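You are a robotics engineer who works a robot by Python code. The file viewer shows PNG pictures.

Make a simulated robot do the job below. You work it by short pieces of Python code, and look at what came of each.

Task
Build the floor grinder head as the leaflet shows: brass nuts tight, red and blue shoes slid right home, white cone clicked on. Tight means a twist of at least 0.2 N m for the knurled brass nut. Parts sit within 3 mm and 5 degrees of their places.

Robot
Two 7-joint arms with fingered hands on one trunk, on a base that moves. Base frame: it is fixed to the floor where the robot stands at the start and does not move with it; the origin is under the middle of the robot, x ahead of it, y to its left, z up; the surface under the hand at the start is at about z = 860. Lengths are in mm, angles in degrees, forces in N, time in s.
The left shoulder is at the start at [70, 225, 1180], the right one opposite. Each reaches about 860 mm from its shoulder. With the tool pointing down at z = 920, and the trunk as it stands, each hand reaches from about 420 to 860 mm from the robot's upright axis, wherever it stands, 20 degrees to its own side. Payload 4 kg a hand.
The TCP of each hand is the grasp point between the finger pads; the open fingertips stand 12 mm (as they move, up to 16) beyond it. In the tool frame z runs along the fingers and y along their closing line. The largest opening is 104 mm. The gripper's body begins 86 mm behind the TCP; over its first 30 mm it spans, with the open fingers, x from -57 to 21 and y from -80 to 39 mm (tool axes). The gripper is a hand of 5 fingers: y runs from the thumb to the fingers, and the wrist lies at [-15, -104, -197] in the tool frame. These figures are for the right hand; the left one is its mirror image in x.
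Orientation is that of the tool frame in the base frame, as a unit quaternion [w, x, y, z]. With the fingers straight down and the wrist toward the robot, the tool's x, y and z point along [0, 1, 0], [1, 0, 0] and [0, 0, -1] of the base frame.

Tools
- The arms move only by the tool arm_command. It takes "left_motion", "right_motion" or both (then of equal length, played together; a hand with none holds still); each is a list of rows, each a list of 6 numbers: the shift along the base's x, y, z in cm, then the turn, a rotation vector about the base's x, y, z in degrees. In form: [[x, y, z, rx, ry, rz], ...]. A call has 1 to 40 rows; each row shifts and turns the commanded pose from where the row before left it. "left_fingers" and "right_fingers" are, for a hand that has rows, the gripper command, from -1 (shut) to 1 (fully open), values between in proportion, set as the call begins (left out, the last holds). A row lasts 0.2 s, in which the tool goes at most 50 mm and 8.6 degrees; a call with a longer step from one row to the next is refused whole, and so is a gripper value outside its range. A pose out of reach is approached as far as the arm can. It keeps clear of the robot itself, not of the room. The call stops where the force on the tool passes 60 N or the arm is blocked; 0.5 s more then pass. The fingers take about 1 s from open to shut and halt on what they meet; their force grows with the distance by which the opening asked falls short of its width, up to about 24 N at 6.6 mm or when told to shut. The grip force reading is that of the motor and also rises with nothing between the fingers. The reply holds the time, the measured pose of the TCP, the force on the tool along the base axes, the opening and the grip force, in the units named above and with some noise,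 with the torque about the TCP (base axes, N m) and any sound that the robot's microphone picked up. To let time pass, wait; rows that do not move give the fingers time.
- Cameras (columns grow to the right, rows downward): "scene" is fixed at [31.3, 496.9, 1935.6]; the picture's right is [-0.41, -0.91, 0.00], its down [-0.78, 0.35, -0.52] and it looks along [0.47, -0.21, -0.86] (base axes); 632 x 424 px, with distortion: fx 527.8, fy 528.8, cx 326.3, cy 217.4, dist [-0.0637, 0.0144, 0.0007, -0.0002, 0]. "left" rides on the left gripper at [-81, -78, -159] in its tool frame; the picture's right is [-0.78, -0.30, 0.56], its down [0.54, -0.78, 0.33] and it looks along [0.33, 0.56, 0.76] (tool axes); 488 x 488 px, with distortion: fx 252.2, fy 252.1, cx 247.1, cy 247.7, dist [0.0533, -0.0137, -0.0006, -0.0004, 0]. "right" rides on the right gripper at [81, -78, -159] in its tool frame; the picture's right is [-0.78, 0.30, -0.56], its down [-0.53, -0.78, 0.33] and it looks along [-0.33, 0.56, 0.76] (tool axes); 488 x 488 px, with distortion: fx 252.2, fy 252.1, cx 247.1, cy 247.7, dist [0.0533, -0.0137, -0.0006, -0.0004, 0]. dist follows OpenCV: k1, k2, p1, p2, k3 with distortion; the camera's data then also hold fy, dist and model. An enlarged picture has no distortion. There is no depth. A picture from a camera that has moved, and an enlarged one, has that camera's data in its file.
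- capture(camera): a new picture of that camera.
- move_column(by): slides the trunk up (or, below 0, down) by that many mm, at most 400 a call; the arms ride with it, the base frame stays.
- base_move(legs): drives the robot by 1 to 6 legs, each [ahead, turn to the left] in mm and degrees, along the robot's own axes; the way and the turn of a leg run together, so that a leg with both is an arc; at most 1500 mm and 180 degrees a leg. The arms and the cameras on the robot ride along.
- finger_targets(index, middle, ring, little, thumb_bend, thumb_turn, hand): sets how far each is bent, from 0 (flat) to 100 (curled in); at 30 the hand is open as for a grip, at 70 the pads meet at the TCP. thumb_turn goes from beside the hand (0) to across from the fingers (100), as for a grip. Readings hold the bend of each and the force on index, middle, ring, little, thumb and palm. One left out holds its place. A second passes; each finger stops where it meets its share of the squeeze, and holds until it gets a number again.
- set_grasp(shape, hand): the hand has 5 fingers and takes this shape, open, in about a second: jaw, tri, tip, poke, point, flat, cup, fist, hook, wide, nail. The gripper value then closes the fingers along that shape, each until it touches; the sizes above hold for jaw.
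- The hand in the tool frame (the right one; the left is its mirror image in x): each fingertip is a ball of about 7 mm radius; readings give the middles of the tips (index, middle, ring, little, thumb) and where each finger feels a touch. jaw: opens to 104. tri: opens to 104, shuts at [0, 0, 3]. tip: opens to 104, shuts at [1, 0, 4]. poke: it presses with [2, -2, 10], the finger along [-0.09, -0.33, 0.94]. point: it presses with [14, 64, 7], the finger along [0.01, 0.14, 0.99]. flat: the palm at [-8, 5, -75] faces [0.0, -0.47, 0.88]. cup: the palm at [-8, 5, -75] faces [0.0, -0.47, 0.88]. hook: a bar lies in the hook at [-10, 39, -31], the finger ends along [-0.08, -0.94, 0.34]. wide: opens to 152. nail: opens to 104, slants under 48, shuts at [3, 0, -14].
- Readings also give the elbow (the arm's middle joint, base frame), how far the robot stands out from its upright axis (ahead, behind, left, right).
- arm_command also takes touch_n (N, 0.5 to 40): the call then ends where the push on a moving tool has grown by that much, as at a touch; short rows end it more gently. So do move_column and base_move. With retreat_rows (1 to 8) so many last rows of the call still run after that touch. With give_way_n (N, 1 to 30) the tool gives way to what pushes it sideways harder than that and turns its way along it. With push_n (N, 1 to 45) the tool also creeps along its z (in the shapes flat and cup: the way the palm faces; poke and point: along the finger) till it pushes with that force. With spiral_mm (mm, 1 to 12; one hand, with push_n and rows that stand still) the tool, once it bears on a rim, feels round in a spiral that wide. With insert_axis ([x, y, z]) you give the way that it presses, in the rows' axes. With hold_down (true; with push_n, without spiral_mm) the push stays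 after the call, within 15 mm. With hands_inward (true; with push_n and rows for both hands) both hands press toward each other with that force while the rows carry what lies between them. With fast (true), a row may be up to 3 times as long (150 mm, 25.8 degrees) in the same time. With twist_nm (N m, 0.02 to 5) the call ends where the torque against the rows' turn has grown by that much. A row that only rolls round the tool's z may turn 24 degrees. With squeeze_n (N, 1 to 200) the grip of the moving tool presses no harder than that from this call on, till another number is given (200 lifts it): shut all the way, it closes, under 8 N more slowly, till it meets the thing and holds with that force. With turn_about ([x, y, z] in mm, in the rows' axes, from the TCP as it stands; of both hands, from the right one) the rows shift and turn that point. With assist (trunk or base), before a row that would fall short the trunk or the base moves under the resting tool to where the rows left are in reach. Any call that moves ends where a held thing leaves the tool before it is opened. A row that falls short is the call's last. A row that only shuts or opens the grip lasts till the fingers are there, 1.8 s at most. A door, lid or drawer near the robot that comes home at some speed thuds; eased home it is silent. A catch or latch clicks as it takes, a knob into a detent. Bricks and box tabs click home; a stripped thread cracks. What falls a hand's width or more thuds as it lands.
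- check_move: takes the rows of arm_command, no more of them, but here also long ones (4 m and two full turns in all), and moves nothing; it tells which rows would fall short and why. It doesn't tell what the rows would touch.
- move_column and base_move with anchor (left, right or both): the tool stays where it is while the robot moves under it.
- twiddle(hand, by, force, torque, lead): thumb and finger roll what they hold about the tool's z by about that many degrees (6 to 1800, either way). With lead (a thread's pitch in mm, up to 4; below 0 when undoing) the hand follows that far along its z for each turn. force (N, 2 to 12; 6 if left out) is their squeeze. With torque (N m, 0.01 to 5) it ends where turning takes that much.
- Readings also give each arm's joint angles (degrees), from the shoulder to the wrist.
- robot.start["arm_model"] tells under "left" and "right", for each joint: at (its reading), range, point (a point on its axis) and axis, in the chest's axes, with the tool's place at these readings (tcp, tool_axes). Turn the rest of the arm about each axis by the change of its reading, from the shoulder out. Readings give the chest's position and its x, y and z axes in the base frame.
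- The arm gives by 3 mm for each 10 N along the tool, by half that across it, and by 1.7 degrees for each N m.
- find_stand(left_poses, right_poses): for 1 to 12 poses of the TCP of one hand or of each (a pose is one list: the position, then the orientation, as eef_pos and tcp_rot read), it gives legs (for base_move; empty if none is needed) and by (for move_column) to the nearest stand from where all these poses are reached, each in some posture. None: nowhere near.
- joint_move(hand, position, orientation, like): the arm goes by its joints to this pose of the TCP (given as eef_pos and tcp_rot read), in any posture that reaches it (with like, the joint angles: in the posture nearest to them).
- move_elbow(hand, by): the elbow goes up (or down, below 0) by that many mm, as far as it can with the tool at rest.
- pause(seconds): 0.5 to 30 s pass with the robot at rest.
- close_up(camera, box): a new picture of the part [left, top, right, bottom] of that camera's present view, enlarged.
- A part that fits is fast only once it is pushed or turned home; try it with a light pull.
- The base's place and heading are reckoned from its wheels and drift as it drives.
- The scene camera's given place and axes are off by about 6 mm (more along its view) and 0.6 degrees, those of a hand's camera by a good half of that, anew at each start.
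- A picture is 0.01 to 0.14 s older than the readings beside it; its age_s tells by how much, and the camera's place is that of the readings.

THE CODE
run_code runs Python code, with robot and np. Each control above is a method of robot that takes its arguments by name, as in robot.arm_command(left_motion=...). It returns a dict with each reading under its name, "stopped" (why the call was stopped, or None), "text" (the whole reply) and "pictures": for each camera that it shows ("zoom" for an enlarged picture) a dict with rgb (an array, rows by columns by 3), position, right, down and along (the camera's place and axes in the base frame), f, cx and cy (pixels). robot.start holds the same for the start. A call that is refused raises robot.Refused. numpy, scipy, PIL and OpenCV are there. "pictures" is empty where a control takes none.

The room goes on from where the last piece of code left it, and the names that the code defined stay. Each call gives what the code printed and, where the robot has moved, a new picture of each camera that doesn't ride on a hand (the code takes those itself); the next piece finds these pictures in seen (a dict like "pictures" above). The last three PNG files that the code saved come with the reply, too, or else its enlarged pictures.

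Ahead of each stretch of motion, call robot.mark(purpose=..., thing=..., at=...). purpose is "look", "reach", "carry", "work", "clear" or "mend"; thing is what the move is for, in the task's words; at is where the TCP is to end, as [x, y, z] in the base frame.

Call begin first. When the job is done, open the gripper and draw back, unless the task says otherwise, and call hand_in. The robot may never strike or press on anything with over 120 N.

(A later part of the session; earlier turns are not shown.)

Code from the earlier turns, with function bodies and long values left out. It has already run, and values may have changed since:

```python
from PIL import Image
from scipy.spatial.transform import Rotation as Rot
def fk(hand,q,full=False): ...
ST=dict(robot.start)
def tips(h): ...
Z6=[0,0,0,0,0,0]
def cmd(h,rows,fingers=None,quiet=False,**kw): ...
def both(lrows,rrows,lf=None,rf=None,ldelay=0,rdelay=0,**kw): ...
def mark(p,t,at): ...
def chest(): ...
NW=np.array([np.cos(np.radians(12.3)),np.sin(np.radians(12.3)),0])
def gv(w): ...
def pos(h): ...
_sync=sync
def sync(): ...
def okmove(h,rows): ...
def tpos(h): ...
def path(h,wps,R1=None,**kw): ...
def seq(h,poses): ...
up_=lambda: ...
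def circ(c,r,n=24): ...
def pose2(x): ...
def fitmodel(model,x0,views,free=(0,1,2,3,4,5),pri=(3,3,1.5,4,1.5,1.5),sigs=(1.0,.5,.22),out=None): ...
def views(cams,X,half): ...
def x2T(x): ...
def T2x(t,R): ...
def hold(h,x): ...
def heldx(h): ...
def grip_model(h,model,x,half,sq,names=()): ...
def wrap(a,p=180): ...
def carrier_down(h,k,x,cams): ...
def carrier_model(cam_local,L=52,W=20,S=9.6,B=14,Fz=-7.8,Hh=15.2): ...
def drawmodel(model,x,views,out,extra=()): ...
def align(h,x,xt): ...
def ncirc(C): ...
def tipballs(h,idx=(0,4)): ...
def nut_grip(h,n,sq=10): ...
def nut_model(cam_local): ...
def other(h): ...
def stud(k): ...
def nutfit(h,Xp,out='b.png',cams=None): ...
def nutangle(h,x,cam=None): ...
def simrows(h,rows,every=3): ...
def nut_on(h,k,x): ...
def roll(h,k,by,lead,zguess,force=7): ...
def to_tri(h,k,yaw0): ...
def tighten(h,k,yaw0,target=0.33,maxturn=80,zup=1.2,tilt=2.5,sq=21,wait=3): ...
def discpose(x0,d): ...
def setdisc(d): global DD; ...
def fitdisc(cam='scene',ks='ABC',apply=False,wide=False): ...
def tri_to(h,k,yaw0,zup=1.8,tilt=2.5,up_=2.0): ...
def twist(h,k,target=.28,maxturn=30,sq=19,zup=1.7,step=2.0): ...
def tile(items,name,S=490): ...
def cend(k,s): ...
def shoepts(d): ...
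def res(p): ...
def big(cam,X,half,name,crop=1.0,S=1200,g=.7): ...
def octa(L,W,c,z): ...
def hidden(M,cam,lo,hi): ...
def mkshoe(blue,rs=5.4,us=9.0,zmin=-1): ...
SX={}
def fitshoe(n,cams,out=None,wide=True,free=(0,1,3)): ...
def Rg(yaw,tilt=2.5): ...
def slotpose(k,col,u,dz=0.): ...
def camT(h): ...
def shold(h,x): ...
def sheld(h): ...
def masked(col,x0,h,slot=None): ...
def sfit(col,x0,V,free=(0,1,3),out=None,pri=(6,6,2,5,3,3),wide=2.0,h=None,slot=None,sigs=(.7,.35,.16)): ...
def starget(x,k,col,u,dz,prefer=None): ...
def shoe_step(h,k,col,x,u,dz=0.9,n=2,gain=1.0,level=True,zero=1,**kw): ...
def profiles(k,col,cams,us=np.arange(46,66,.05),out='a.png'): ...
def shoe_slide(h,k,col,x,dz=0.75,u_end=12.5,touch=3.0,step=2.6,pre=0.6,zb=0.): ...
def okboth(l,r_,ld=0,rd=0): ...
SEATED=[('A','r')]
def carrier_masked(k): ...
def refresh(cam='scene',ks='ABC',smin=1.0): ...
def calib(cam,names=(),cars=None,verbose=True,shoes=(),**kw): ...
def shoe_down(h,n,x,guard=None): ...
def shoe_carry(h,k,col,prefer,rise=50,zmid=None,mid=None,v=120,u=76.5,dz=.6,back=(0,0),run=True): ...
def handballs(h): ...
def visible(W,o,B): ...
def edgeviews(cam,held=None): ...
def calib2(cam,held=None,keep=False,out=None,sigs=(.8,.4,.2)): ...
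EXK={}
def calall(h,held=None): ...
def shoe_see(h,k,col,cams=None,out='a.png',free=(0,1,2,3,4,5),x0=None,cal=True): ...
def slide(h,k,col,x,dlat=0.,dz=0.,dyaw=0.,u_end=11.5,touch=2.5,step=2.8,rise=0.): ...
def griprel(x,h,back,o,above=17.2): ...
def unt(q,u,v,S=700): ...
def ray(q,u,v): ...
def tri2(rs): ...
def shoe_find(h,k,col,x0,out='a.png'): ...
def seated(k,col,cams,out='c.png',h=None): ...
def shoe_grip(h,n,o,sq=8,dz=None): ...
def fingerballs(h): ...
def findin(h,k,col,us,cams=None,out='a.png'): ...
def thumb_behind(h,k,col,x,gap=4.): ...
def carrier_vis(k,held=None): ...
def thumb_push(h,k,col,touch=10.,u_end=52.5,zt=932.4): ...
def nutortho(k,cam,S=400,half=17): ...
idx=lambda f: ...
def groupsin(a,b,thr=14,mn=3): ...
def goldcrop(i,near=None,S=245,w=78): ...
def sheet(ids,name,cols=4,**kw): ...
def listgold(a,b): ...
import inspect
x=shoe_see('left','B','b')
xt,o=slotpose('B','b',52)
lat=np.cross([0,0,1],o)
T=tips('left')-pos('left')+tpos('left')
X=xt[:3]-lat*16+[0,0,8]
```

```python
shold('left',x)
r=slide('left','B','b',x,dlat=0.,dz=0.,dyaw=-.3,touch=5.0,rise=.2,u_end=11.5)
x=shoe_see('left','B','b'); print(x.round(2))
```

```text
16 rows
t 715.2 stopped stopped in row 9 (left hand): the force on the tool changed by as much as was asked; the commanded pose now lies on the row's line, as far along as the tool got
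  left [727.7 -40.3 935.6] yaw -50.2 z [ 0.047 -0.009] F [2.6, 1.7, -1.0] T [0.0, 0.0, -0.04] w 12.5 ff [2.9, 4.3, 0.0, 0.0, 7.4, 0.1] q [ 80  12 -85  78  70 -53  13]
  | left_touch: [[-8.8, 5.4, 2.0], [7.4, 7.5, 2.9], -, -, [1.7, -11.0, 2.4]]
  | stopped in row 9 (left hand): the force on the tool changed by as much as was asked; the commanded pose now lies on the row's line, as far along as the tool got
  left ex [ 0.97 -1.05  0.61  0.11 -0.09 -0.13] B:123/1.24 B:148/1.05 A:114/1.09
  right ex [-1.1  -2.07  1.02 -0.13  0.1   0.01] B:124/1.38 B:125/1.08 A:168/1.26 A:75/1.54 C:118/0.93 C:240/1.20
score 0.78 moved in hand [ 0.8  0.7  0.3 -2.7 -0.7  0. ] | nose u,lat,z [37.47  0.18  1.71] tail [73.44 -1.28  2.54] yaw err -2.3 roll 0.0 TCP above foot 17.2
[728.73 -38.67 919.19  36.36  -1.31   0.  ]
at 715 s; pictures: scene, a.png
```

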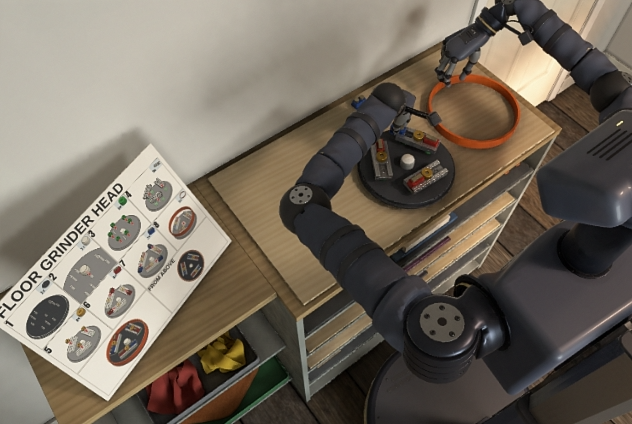

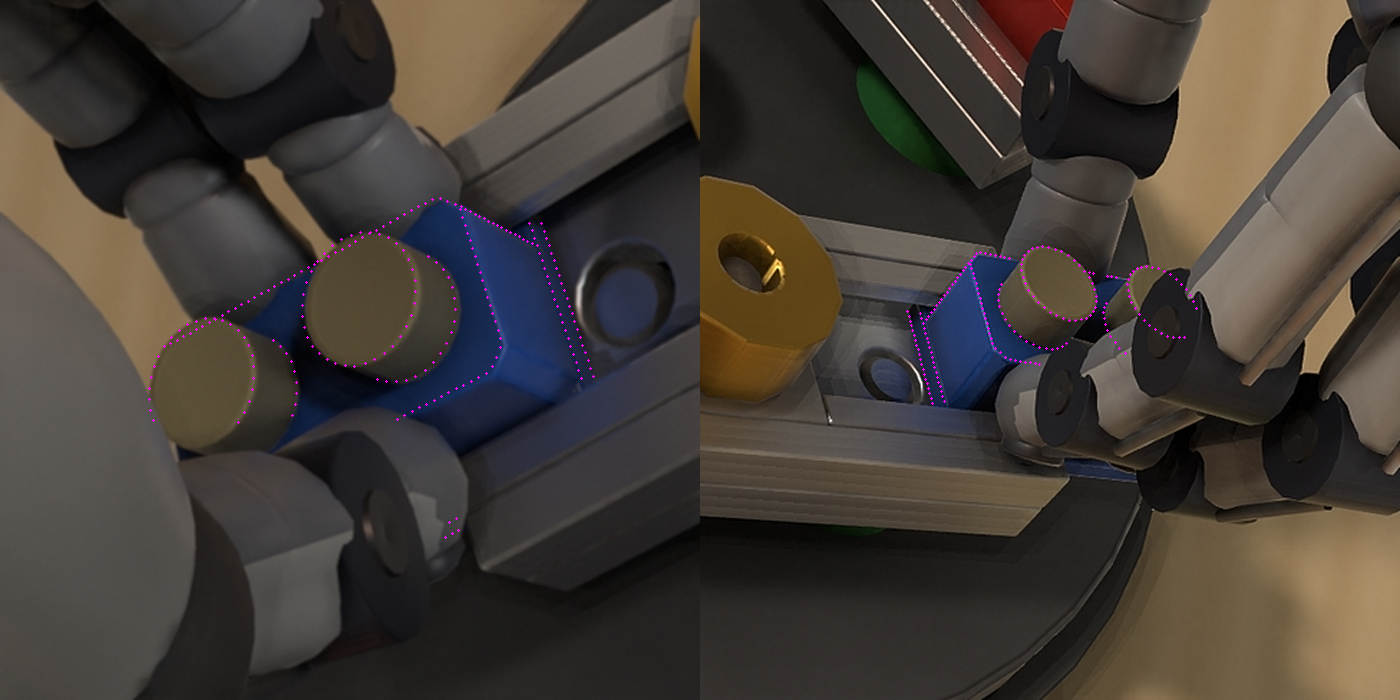

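```python
T=tips('left')-pos('left')+tpos('left'); print(((T-slotpose('B','b',0)[0][:3])@np.stack([o,lat,[0,0,1]],1)).round(1), T[:,2].round(1), tpos('left'))
X=xt[:3]+lat*16+[0,0,8]+o*2
big('left',X,12,'a.png',S=900,g=.55); big('right',X,14,'b.png',S=900); big('left',xt[:3]-o*16,14,'c.png',S=900,g=.55)
print(ST['left_force'],ST['left_torque'])
```

```text
[[ 46.1 -14.2  15.2]
 [ 62.4 -14.7  15.8]
 [ 76.3   4.7  86.3]
 [ 90.2   6.8  90.9]
 [ 56.   12.1  17.3]] [ 932.3  932.9 1003.4 1008.   934.4] [728.89824501 -41.31807584 936.38808088]
[2.6, 1.7, -1.0] [0.0, 0.0, -0.04]
at 715 s; pictures: a.png, b.png, c.png
```

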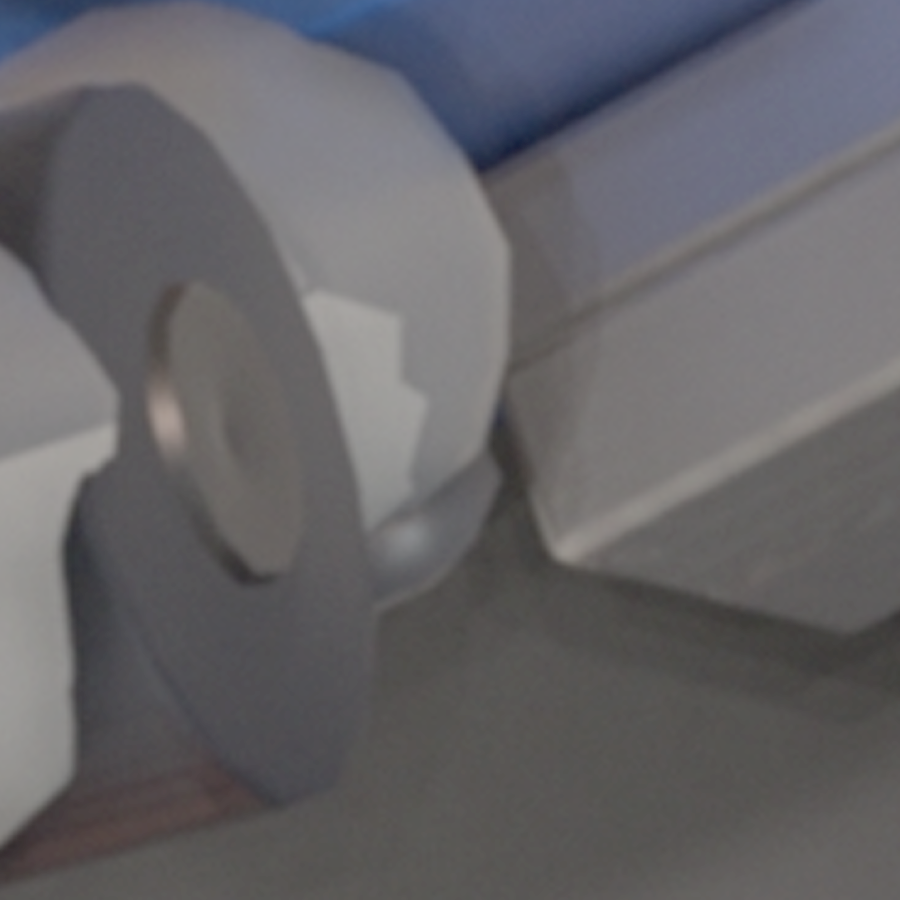

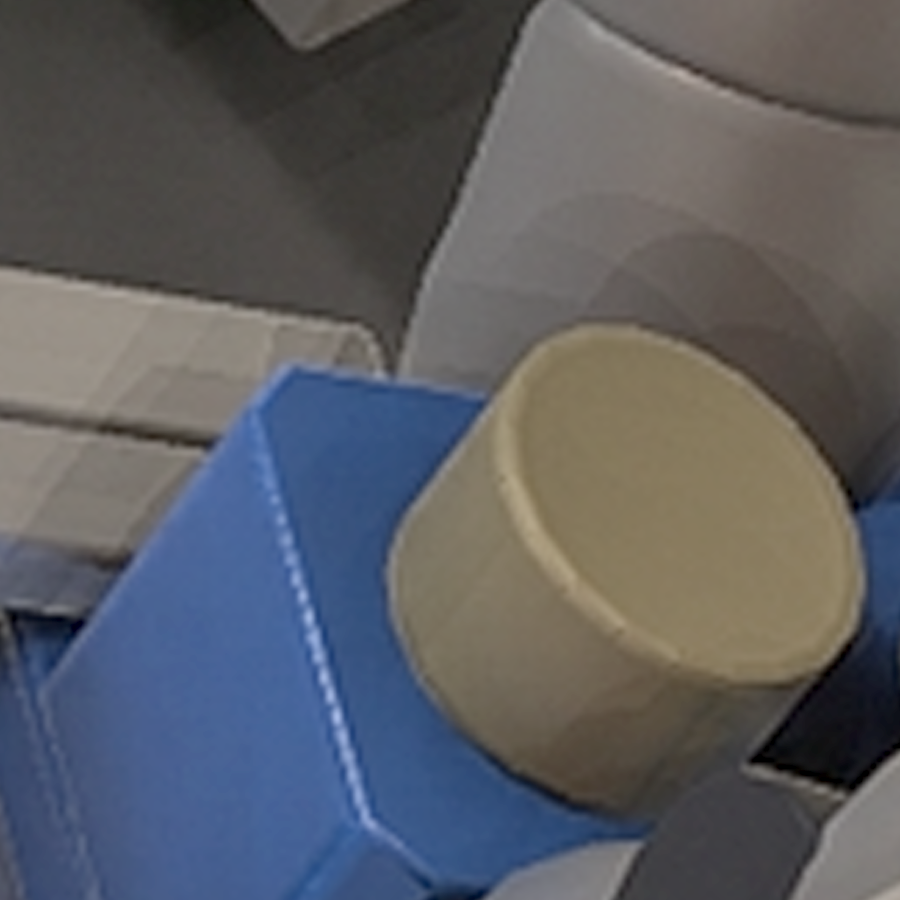

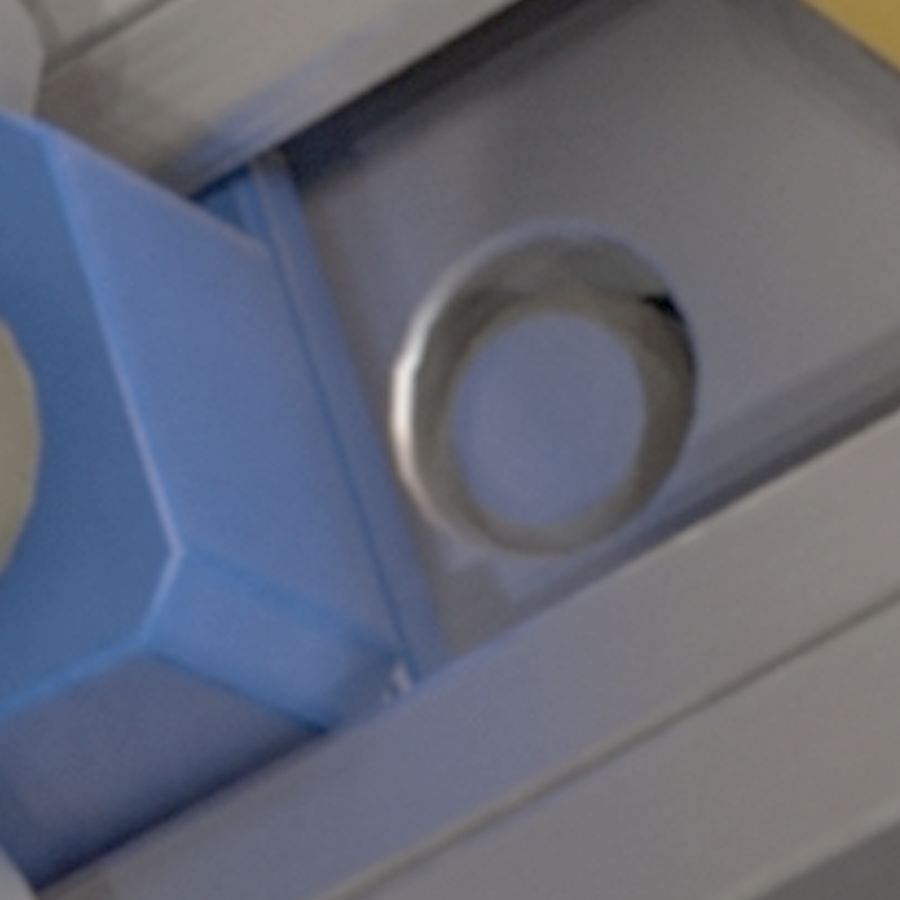

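```python
h='left'
rv=o*1.8+lat*.7
rows=[[*((o*1.3+[0,0,.3])/10),*(rv*.5)],[*((o*.2+[0,0,.25])/10),*(rv*.5)]]
L=37.5+1.5+1.0-11.8
steps=[1.,1.2,1.5,2.]; n=int(np.ceil((L-sum(steps)-2.6)/2.8)); steps+=[(L-sum(steps)-2.6)/n]*n+[1.6,1.]
rows+=[[*(-o*s/10),0,0,0] for s in steps]; rows=np.round(rows,4).tolist(); okmove(h,rows)
mark('work','blue shoe',tpos(h)-o*24)
r=cmd(h,rows,touch_n=5.)
shold('left',x) if False else None
x=shoe_see('left','B','b'); print(x.round(2))
```

```text
t 717.2 stopped stopped in row 7 (left hand): the force on the tool changed by as much as was asked; the commanded pose now lies on the row's line, as far along as the tool got
  left [729.7 -39.5 936.1] yaw -50.3 z [0.022 0.004] F [1.6, 1.6, 1.3] T [0.0, 0.01, -0.08] w 13.1 ff [3.7, 4.0, 0.0, 0.1, 7.9, 0.1] q [ 80  11 -84  76  72 -55  11]
  | left_touch: [[-9.0, 6.8, 4.0], [9.0, 7.0, 3.7], -, -, [0.3, -11.0, 2.7]]
  | stopped in row 7 (left hand): the force on the tool changed by as much as was asked; the commanded pose now lies on the row's line, as far along as the tool got
  left ex [-0.35 -1.16  0.62  0.08 -0.06 -0.1 ] B:124/1.25 B:144/1.10 A:116/1.08
  right ex [-1.41 -1.8   1.28 -0.16  0.05 -0.02] B:124/1.35 B:129/1.05 A:168/1.25 A:71/1.56 C:118/0.92 C:240/1.19
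score 0.77 moved in hand [ 1.1  0.3  0.  -0.1 -2.1 -1.8] | nose u,lat,z [38.09 -0.5   1.74] tail [74.07 -0.42  3.03] yaw err 0.1 roll -0.3 TCP above foot 17.4
[729.16 -38.21 919.45  38.82  -2.06  -0.31]
at 717 s; pictures: scene, a.png
```

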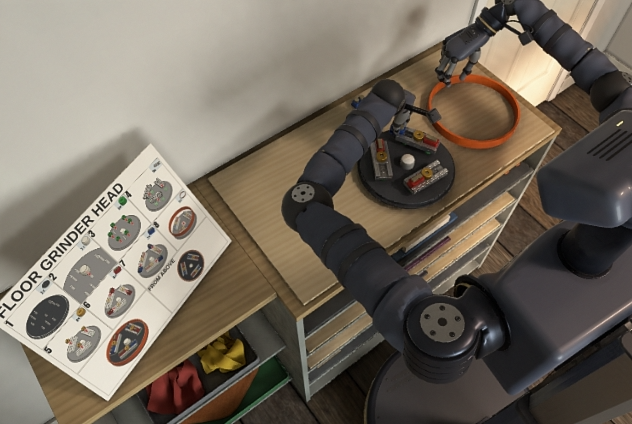

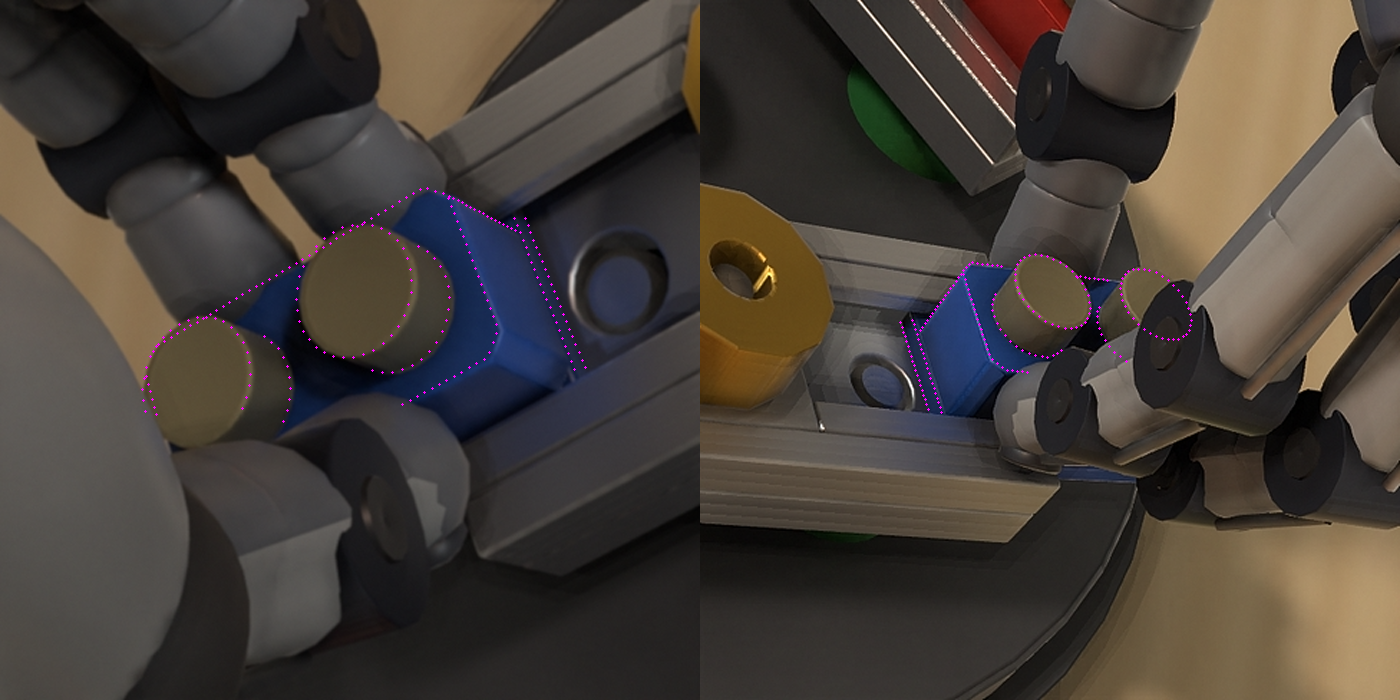

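```python
h='left'
rv=lat*2.4
rows=[[*((o*.5+[0,0,-.3])/10),*(rv*.5)],[*((o*.0+[0,0,-.25])/10),*(rv*.5)]]
L=38.1+.5-.5-11.8
steps=[1.,1.2,1.5,2.]; n=int(np.ceil((L-sum(steps)-2.6)/2.8)); steps+=[(L-sum(steps)-2.6)/n]*n+[1.6,1.]
rows+=[[*(-o*s/10),0,0,0] for s in steps]; rows=np.round(rows,4).tolist(); okmove(h,rows)
mark('work','blue shoe',tpos(h)-o*24)
shold('left',x)
r=cmd(h,rows,touch_n=5.)
x=shoe_see('left','B','b'); print(x.round(2))
```

```text
t 719.6 stopped stopped in row 9 (left hand): the force on the tool changed by as much as was asked; the commanded pose now lies on the row's line, as far along as the tool got
  left [721.2 -45.6 935.9] yaw -50.5 z [-0.014 -0.019] F [0.2, 0.6, 1.2] T [0.02, 0.03, -0.09] w 14.1 ff [3.8, 3.2, 0.1, 0.0, 7.0, 0.1] q [ 80  11 -83  76  74 -55  11]
  | left_touch: [[-9.1, 6.9, 3.8], [9.2, 7.5, 3.7], -, -, [-1.6, -10.9, 3.2]]
  | stopped in row 9 (left hand): the force on the tool changed by as much as was asked; the commanded pose now lies on the row's line, as far along as the tool got
  left ex [ 0.34 -0.62  0.46 -0.01 -0.05 -0.04] B:124/1.28 B:104/1.14 A:116/1.11
  right ex [-0.83 -1.81  0.89 -0.14  0.09  0.01] B:124/1.36 B:92/1.17 A:168/1.25 A:55/1.62 C:118/0.94 C:240/1.18
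score 0.84 moved in hand [-0.7 -0.3  0.1  2.4 -0.2  0.7] | nose u,lat,z [26.93 -0.51  2.15] tail [62.9   0.97  1.98] yaw err 2.4 roll 0.6 TCP above foot 17.3
[720.01 -44.65 919.13  41.05   0.26   0.6 ]
at 720 s; pictures: scene, a.png
```

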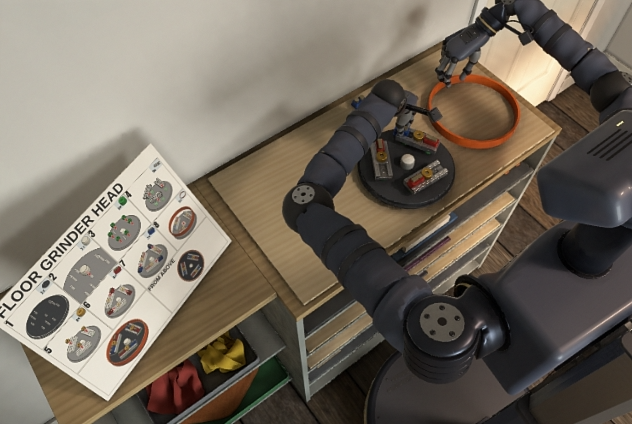

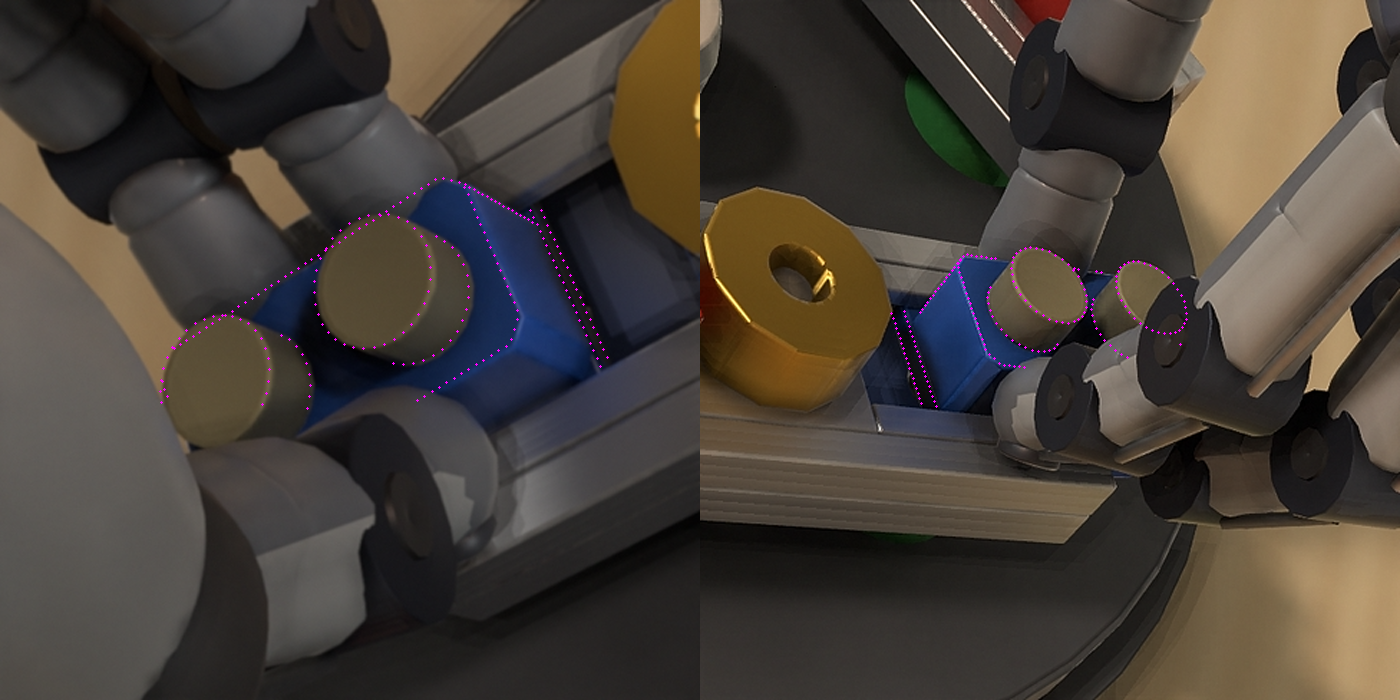

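```python
h='left'
T=tips('left')-pos('left')+tpos('left'); print(((T-slotpose('B','b',0)[0][:3])@np.stack([o,lat,[0,0,1]],1)).round(1), tpos('left'))
rv=-lat*1.0-o*1.1
rows=[[*((o*1.0+[0,0,.35]+lat*.1)/10),*(rv*.5)],[*((o*.0+[0,0,.3]+lat*.1)/10),*(rv*.5)]]
steps=[1.,1.3,1.8,2.3,2.3,2.3,2.0,1.6,1.,1.]
rows+=[[*(-o*s/10),0,0,0] for s in steps]; rows=np.round(rows,4).tolist(); okmove(h,rows)
mark('work','blue shoe',tpos(h)-o*13)
shold('left',x)
r=cmd(h,rows,touch_n=6.)
x=shoe_see('left','B','b'); print(x.round(2))
```

```text
[[ 36.2 -14.1  15.7]
 [ 54.4 -13.7  16.2]
 [ 71.2   3.1  85.3]
 [ 85.3   5.   89.1]
 [ 44.6  12.6  16.8]] [721.66761068 -46.33612648 936.45591258]
t 722.4 stopped None
  left [710.  -55.7 937.1] yaw -50.2 z [ 0.012 -0.021] F [2.4, 1.1, 1.2] T [-0.02, 0.0, -0.04] w 12.9 ff [3.7, 4.0, 0.1, 0.1, 7.1, 0.0] q [ 80  11 -84  80  70 -55  16]
  | left_touch: [[-8.5, 7.4, 3.1], [8.8, 7.0, 4.5], -, -, [0.2, -10.7, 2.3]]
  left ex [ 0.74 -0.21 -0.06  0.13 -0.09  0.39] B:124/1.19 B:68/1.09 A:107/1.00 C:34/1.18 C:118/1.27
  right ex [ 1.04 -1.36 -0.19  0.01 -0.    0.31] B:124/1.17 B:56/1.24 A:168/1.23 A:80/1.07 C:118/1.00 C:240/1.25
score 0.89 moved in hand [ 0.2  0.1 -1.  -2.7  0.1  0.5] | nose u,lat,z [14.01 -0.13  1.53] tail [50.    0.16  2.04] yaw err 0.5 roll 0.1 TCP above foot 18.3
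[710.07 -52.88 918.85  39.15  -0.81   0.12]
at 724 s; pictures: scene, a.png
```

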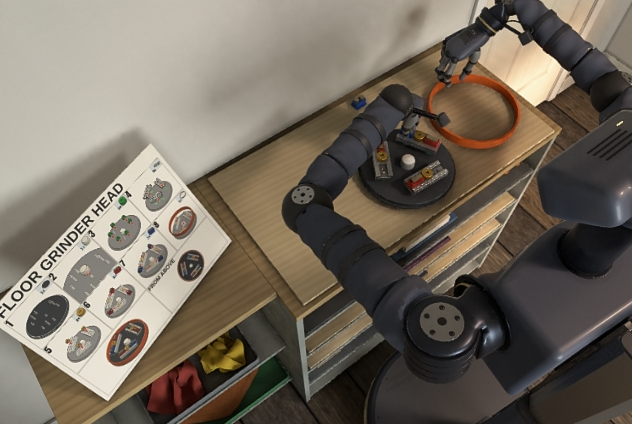

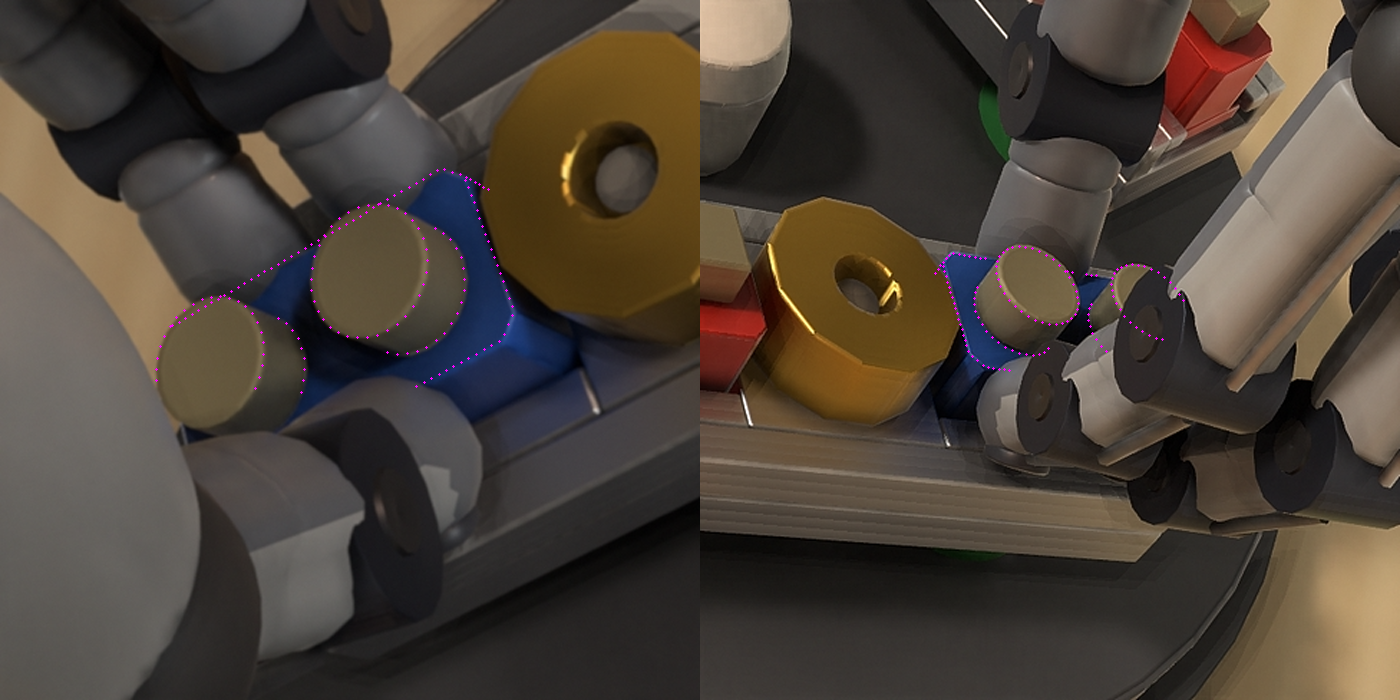

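```python
h='left'; p=tpos(h); mark('clear','blue shoe',p+[0,0,30])
r=cmd(h,[Z6]*2+[[0,0,.05,0,0,0]]*2,gv(30))
refresh('scene'); EXK.clear(); SEATED.append(('B','b')); calall('left')
x=seated('B','b',['left','right'],h='left')
ims=[nutortho('B','right'),nutortho('B','left'),nutortho('C','right')]; Image.fromarray(np.hstack(ims)).save('a.png')
```

```text
t 725.7 stopped None
  left [709.4 -55.  937.5] yaw -50.1 z [ 0.012 -0.022] F [-0.4, -1.1, 0.4] T [0.0, 0.0, 0.0] w 31.8 ff [0.0, 0.1, 0.0, 0.1, 0.1, 0.0] q [ 80  11 -84  80  70 -55  16]
  refresh A scene [-0.64 -0.76 -0.54] 1.16 
  refresh B scene [-1.61 -0.85 -0.55] 0.93 not taken
  refresh C scene [-1.41  0.1  -0.51] 1.44 
  left ex [ 0.16 -0.59  0.18 -0.14  0.06  0.09] B:123/0.90 B:74/0.85 A:107/1.09 C:32/1.29 C:108/1.10
  right ex [-1.22 -2.06  0.87 -0.15  0.16 -0.08] B:124/0.65 B:41/1.16 A:170/1.26 A:83/0.84 C:118/0.88 C:240/1.13
B b ['left', 'right'] short of home -1.84 lat -0.04 z 1.41 yaw -0.1 score 0.87
B right angle 20.5 amp 0.15 to carrier 11.8
B left angle 21.3 amp 0.17 to carrier 12.6
C right angle 20.2 amp 0.12 to carrier 11.5
at 726 s; pictures: scene, c.png, a.png
```

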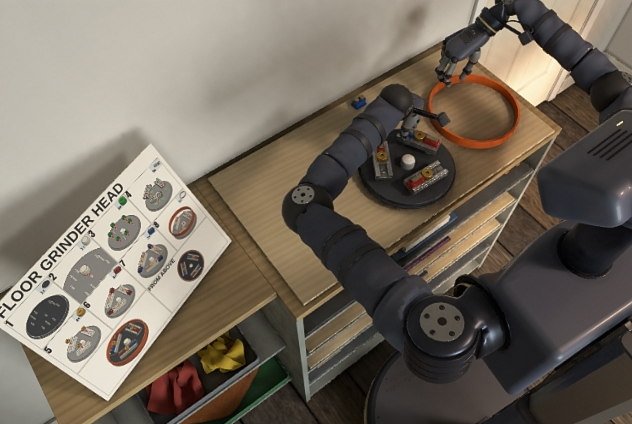

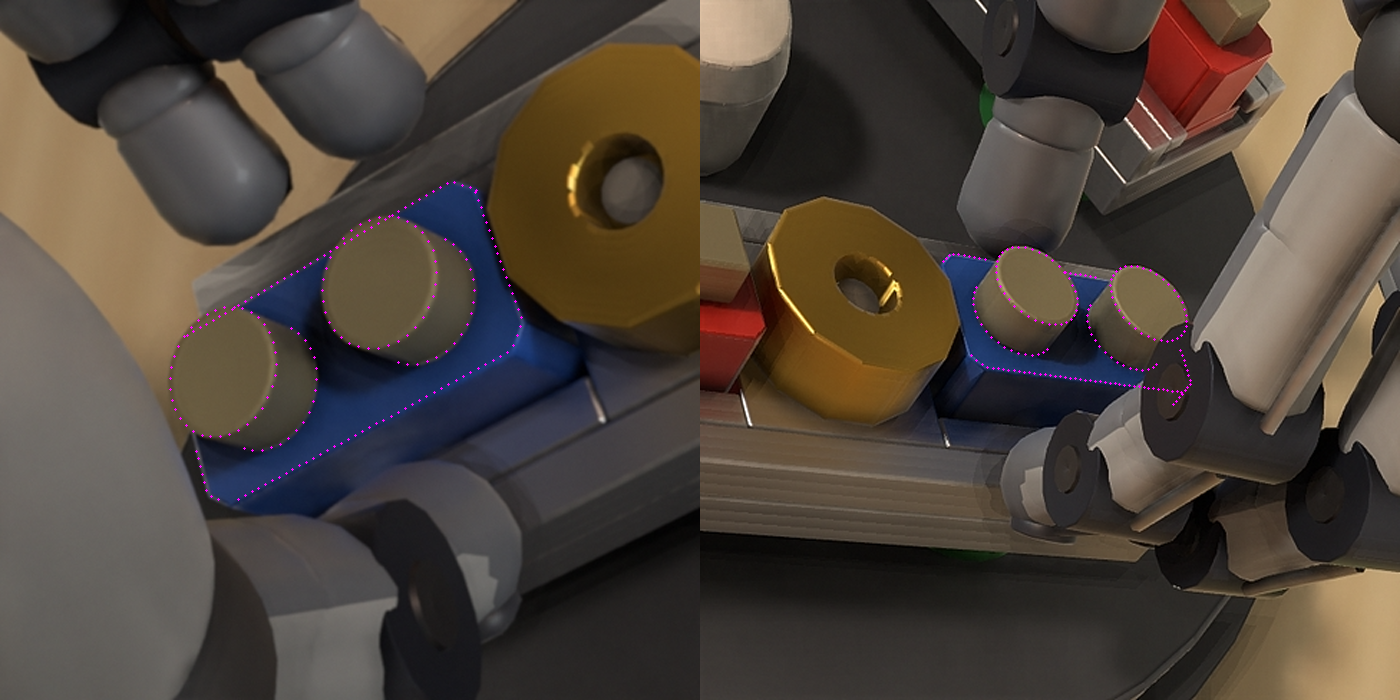

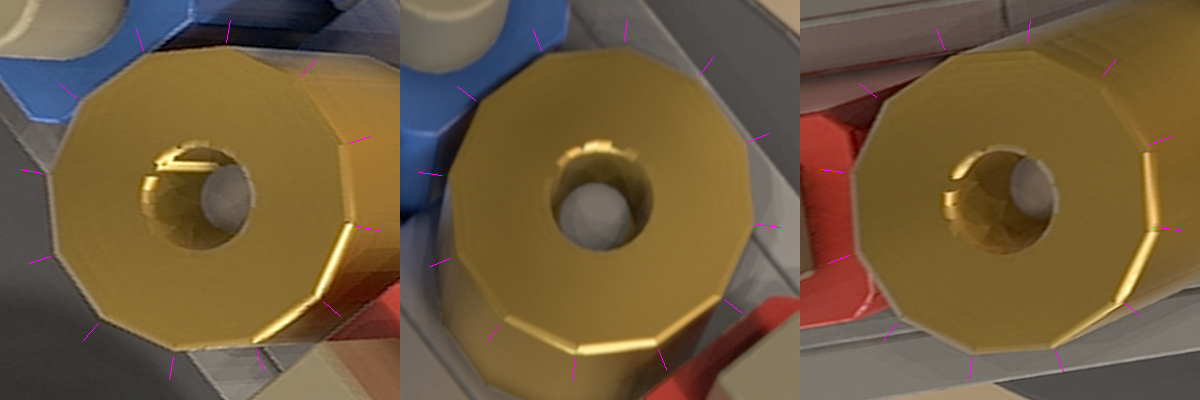

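```python
refresh('scene',ks='B',smin=.85); EXK.clear(); calall('left')
x=seated('B','b',['left','right'],h='left')
for n in ('b1','b3'):
    xx=fitshoe(n,['scene'])
for k in 'AC':
    for u in (76.5,32): print(k,u,slotpose(k,'b',u)[0].round(1))
```

```text
refresh B scene [-1.62 -0.85 -0.53] 1.11 
  left ex [-0.18 -0.96 -0.43  0.05 -0.04 -0.01] B:123/1.17 B:76/0.94 A:107/1.09 C:33/1.28 C:108/1.26
  right ex [-0.76 -1.22  1.34 -0.26  0.13  0.06] B:123/1.33 B:42/0.94 A:170/1.25 A:84/1.09 C:118/0.91 C:240/1.12
B b ['left', 'right'] short of home -0.09 lat 0.16 z 1.49 yaw 0.7 score 0.78
b1 ['scene'] [479.06 220.96 869.5  114.28   0.     0.  ] score 0.29 [ -4.7 -11.5  11.7]
b3 ['scene'] [889.42 -15.15 869.5  104.21   0.     0.  ] score 0.95 [-0.3 -0.1 -0.4]
A 76.5 [594.7  66.7 917.3 159.3   0.    0. ]
A 32 [636.3  50.9 917.3 159.3   0.    0. ]
C 76.5 [ 588.7 -107.9  917.3  -81.2    0.     0. ]
C 32 [581.8 -63.9 917.3 -81.2   0.    0. ]
at 726 s; pictures: c.png
```

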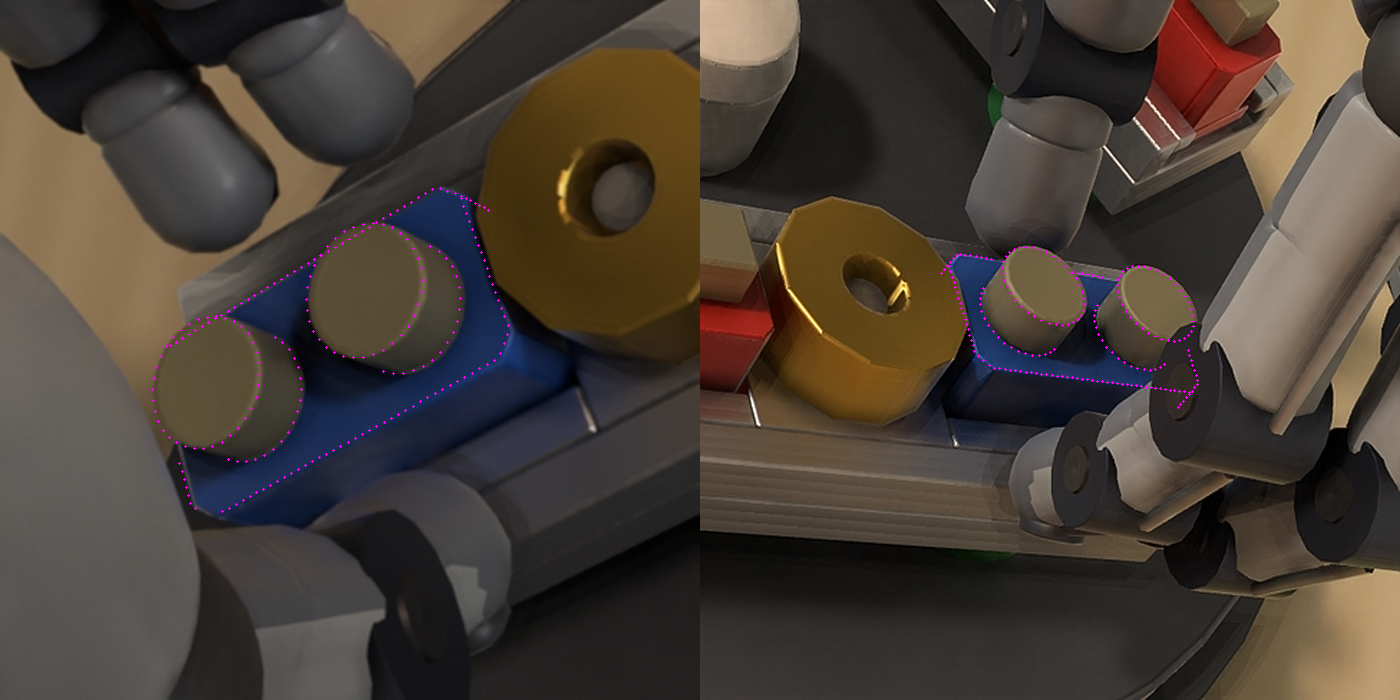

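```python
def quat(R):
    q=Rot.from_matrix(R).as_quat(); return [q[3],*q[:3]]
print('left b1',seq('left',[((708,-55,980),-50),((560,150,980),-10),((484,232,918),12.6),((484,232,888),12.6),((484,232,950),12.6),((560,120,970),50),((594.7,66.7,936),69.3),((636,51,936),69.3)]))
print('left A 69',seq('left',[((708,-55,980),-50),((600,80,980),10),((594.7,66.7,936),69.3),((636,51,936),69.3)]))
print('left A -110',seq('left',[((708,-55,980),-50),((600,80,980),-80),((594.7,66.7,936),-110.7),((636,51,936),-110.7)]))
print('left C 8.8',seq('left',[((708,-55,980),-50),((600,-120,980),0),((588.7,-107.9,936),8.8),((582,-64,936),8.8)]))
P=lambda X,y:[*X,*quat(Rg(y))]
print(robot.find_stand(left_poses=[P((484,232,888),12.6),P((484,232,950),12.6),P((594.7,66.7,936),69.3),P((636,51,936),69.3)])['text'])
print(robot.find_stand(left_poses=[P((484,232,888),12.6),P((484,232,950),12.6),P((594.7,66.7,936),-110.7),P((636,51,936),-110.7)])['text'])
print(robot.start['arm_model']['left'] if False else [j['range'] for j in robot.start['arm_model']['left']['joints']] if 'joints' in robot.start['arm_model']['left'] else robot.start['arm_model']['left'].keys())
print(chest())
```

```text
left b1 left hand would fall short: row 3, 4, 5, 6 (row 3: joint 4 at its end (1 is at the shoulder); short by 58.0 mm and 11.0 degrees; another posture of the arm reaches the last pose; with assist the robot looks for a place from which the rows are in reach)
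left A 69 every row is in reach
left A -110 every row is in reach
left C 8.8 every row is in reach
legs: []
by: 100.0
legs: []
by: 100.0
dict_keys(['at', 'range', 'point', 'axis', 'slides', 'tcp', 'tool_axes'])
(array([ 125.6,    6.6, 1180.9]), array([[ 0.9964, -0.0848,  0.0002],
       [ 0.0848,  0.9964, -0.0001],
       [-0.0002,  0.0002,  1.    ]]))
at 726 s; pictures: scene
```

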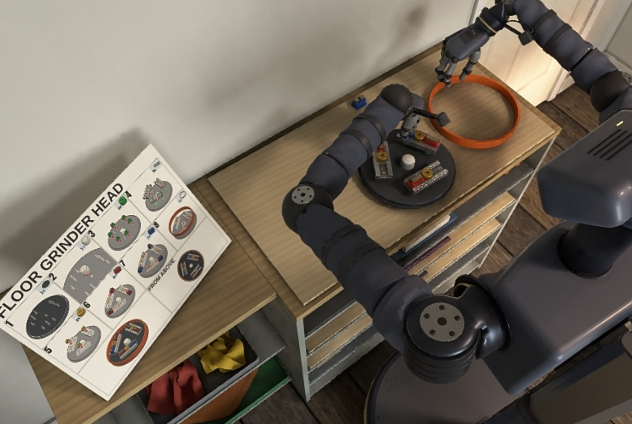

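```python
print('left b1 flipped',seq('left',[((708,-55,980),-50),((640,120,980),-110),((484,232,918),-167.4),((484,232,888),-167.4),((484,232,950),-167.4),((560,120,970),-130),((594.7,66.7,936),-110.7),((636,51,936),-110.7)]))
am=robot.start['arm_model']['left']; print(am['range'])
o_,Rb=chest(); q=np.array(ST['left_joint angles'],float); t,a,pts,axs=fk('left',q,True); print((np.array(pts)@Rb.T+o_).round())
q=np.array(ST['right_joint angles'],float); t,a,pts,axs=fk('right',q,True); print((np.array(pts)@Rb.T+o_).round())
RC=np.array([733,-281.]); DC=np.array([643,-21.])
for az in (69,80,90,100,110,120,129):
    e=np.array([np.cos(np.radians(az)),np.sin(np.radians(az))])*118.5
    a=seq('left',[((708,-55,980),-50),((*(RC+e),930),az-180),((*(RC+e),892),az-180),((*(RC+e),985),az-180)])
    b=seq('right',[((*(RC-e),930),az),((*(RC-e),892),az),((*(RC-e),985),az)])
    print(az,'L',a[:110],'\n   R',b[:110])
```

```text
left b1 flipped every row is in reach
[[-66.0, 170.0], [-23.0, 147.0], [-147.0, 147.0], [2.0, 144.0], [-164.0, 164.0], [-115.0, 115.0], [-172.0, 172.0]]
[[ 182.  167. 1181.]
 [ 176.  237. 1181.]
 [ 270.  263. 1164.]
 [ 494.  307. 1124.]
 [ 556.  228. 1124.]
 [ 651.   40. 1133.]
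 [ 673.   13. 1089.]]
[[ 208. -142. 1181.]
 [ 214. -212. 1181.]
 [ 290. -273. 1164.]
 [ 481. -401. 1131.]
 [ 580. -389. 1144.]
 [ 778. -326. 1185.]
 [ 779. -292. 1142.]]
69 L left hand would fall short: row 2, 3, 4 (row 2: the arm is stretched; short by 53.0 mm and 23.0 degrees; no cl 
   R every row is in reach
80 L left hand would fall short: row 2, 3, 4 (row 2: the arm would meet the robot's body; short by 30.0 mm and 11.0 
   R every row is in reach
90 L left hand would fall short: row 2, 3, 4 (row 2: the arm is stretched; short by 8.0 mm and 2.0 degrees; no clea 
   R every row is in reach
100 L every row is in reach 
   R right hand would fall short: row 1, 2, 3 (row 1: joint 4 at its end (1 is at the shoulder); short by 8.0 mm an
110 L every row is in reach 
   R right hand would fall short: row 1, 2, 3 (row 1: the arm is stretched; short by 55.0 mm and 6.0 degrees; no cl
120 L every row is in reach 
   R right hand would fall short: row 1, 2, 3 (row 1: the arm is stretched; short by 83.0 mm and 14.0 degrees; no c
129 L every row is in reach 
   R right hand would fall short: row 1, 2, 3 (row 1: the arm is stretched; short by 97.0 mm and 22.0 degrees; no c
at 726 s; pictures: scene
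```

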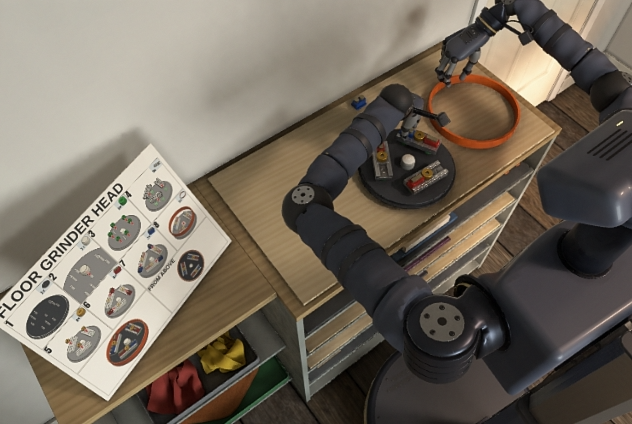

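```python
SX['b3']=np.array([889.45,-15.15,869.5,104.3,0,0]); ZG=888.0
print(NW, NW[:2]@SX['b3'][:2], NW[:2]@SX['r3'][:2])
pl=tpos('left'); HL=np.array([655,112,988.])
lrows=path('left',[pl+[0,0,28],pl+[-12,45,50],HL],Rg(-110),v=110,rfrac=(.2,.95))
pr=tpos('right'); HR=np.array([889.45,-15.15,ZG+30])
rrows=path('right',[(pr+HR)/2+[5,-10,22],HR+[-4,-6,20],HR],Rg(14.3),v=100,rfrac=(0,.75))
print(len(lrows),len(rrows)); okboth(lrows,rrows,0,5)
simrows('left',lrows); simrows('right',rrows)
```

```text
[0.97704557 0.21303039 0.        ] 865.8057758293794 861.9103301834062
12 15
2 [ 82  11 -82  81  72 -58  16] elbow [ 496.  308. 1140.]
5 [ 81  18 -76  79  94 -63 -22] elbow [ 484.  348. 1137.]
8 [ 79  23 -71  75 108 -77 -54] elbow [ 472.  373. 1128.]
11 [ 78  27 -70  75 113 -86 -68] elbow [ 461.  395. 1126.]
2 [ 76  41 -63  63 103 -76 -52] elbow [ 485. -395. 1128.]
5 [ 77  38 -68  68  89 -62 -22] elbow [ 496. -377. 1129.]
8 [ 80  28 -77  66  67 -57  18] elbow [ 522. -324. 1135.]
11 [ 81  17 -80  55  57 -57  35] elbow [ 538. -260. 1132.]
14 [ 79  14 -81  51  56 -54  34] elbow [ 538. -245. 1122.]
at 726 s; pictures: scene
```

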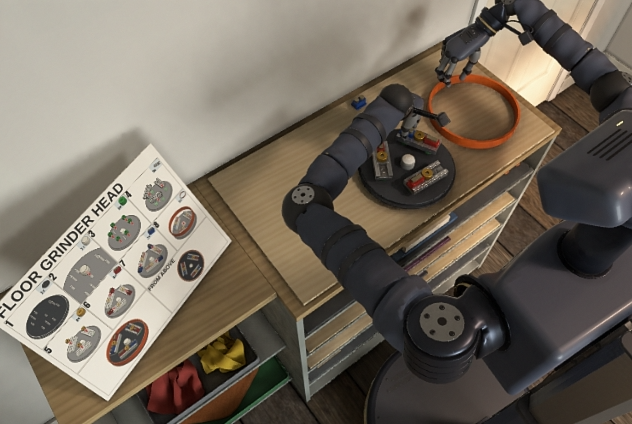

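```python
HR=np.array([889.45-3,-15.15-.7,ZG+30])
rrows=path('right',[(pr+HR)/2+[5,-10,22],HR+[-4,-6,20],HR],Rg(14.3),v=100,rfrac=(0,.75)); okboth(lrows,rrows,0,5)
mark('reach','blue shoe',HR+[3,.7,-30])
r=both(lrows,rrows+[Z6],rf=gv(29),rdelay=5)
refresh('scene'); EXK.clear(); calall('right')
x,s=sfit('b',SX['b3'],views(['right'],SX['b3'][:3]+[0,0,12],26),out='a.png',wide=1.5,h='right'); print(x.round(2),s)
x2,s=sfit('b',x,views(['right','left'],SX['b3'][:3]+[0,0,12],26),free=(0,1,2,3),out='b.png',wide=0,h='right'); print(x2.round(2),s)
print('knuckles',max(NW@c+r_ for c,r_ in fingerballs('right')))
Image.fromarray(robot.capture(camera='right')['pictures']['right']['rgb']).resize((976,976)).save('c.png')
```

```text
Traceback (most recent call last):
  File "code17", line 45, in both
    r=upd(robot.arm_command(**a,**kw)); show(r); return r
  File "code33", line 12, in upd
    ST.update({k:v for k,v in r.items() if k not in('pictures',)}); sync(); return r
                                                                    ~~~~^^
  File "code38", line 17, in sync
    _sync()
    ~~~~~^^
  File "code33", line 5, in sync
    DC[h]=X-(o-R@OC[h]); p=dict(p,position=o+DC[h]); TP[h]=(X,R,p)
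    ~~^^^
IndexError: only integers, slices (`:`), ellipsis (`...`), numpy.newaxis (`None`) and integer or boolean arrays are valid indices
at 730 s; pictures: scene
```

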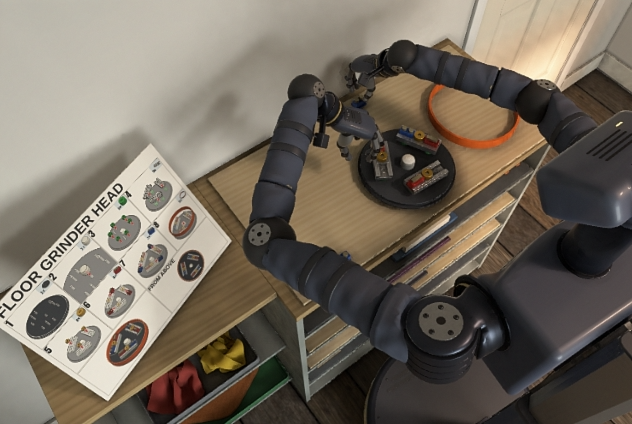

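```python
DC={}
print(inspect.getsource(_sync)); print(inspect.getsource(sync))
import types,dis
def gl(f):
    s=set()
    def rec(c):
        for i in dis.get_instructions(c):
            if i.opname=='LOAD_GLOBAL': s.add(i.argval)
        for k in c.co_consts:
            if isinstance(k,types.CodeType): rec(k)
    rec(f.__code__); return s
USED={}
for n,f in list(globals().items()):
    if isinstance(f,types.FunctionType) and f.__globals__ is globals():
        for g in gl(f): USED.setdefault(g,[]).append(n)
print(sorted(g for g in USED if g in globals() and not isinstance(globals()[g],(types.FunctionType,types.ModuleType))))
for g in ('RC','P','am','quat','o_','Rb','HL','HR','pl','pr','e','a','b','t','q','pts','axs','az'): 
    if g in USED: print(g,USED[g])
```

```text
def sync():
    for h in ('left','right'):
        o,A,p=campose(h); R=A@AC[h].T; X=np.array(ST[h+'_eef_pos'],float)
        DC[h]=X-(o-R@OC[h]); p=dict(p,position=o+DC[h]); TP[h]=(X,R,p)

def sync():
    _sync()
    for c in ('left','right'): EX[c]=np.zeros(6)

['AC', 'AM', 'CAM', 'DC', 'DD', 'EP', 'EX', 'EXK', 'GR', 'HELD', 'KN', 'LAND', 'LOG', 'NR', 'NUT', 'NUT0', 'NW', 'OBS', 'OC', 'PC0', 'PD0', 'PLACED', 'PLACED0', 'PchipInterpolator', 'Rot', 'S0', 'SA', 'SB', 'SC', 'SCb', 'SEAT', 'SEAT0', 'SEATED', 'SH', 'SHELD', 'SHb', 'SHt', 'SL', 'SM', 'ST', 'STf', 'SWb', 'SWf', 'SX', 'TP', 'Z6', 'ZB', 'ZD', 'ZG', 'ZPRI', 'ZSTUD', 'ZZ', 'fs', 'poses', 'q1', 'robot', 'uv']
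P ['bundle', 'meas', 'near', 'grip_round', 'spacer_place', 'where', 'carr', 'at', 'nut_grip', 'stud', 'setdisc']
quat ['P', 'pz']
at 730 s; pictures: none, as the robot has not moved
```

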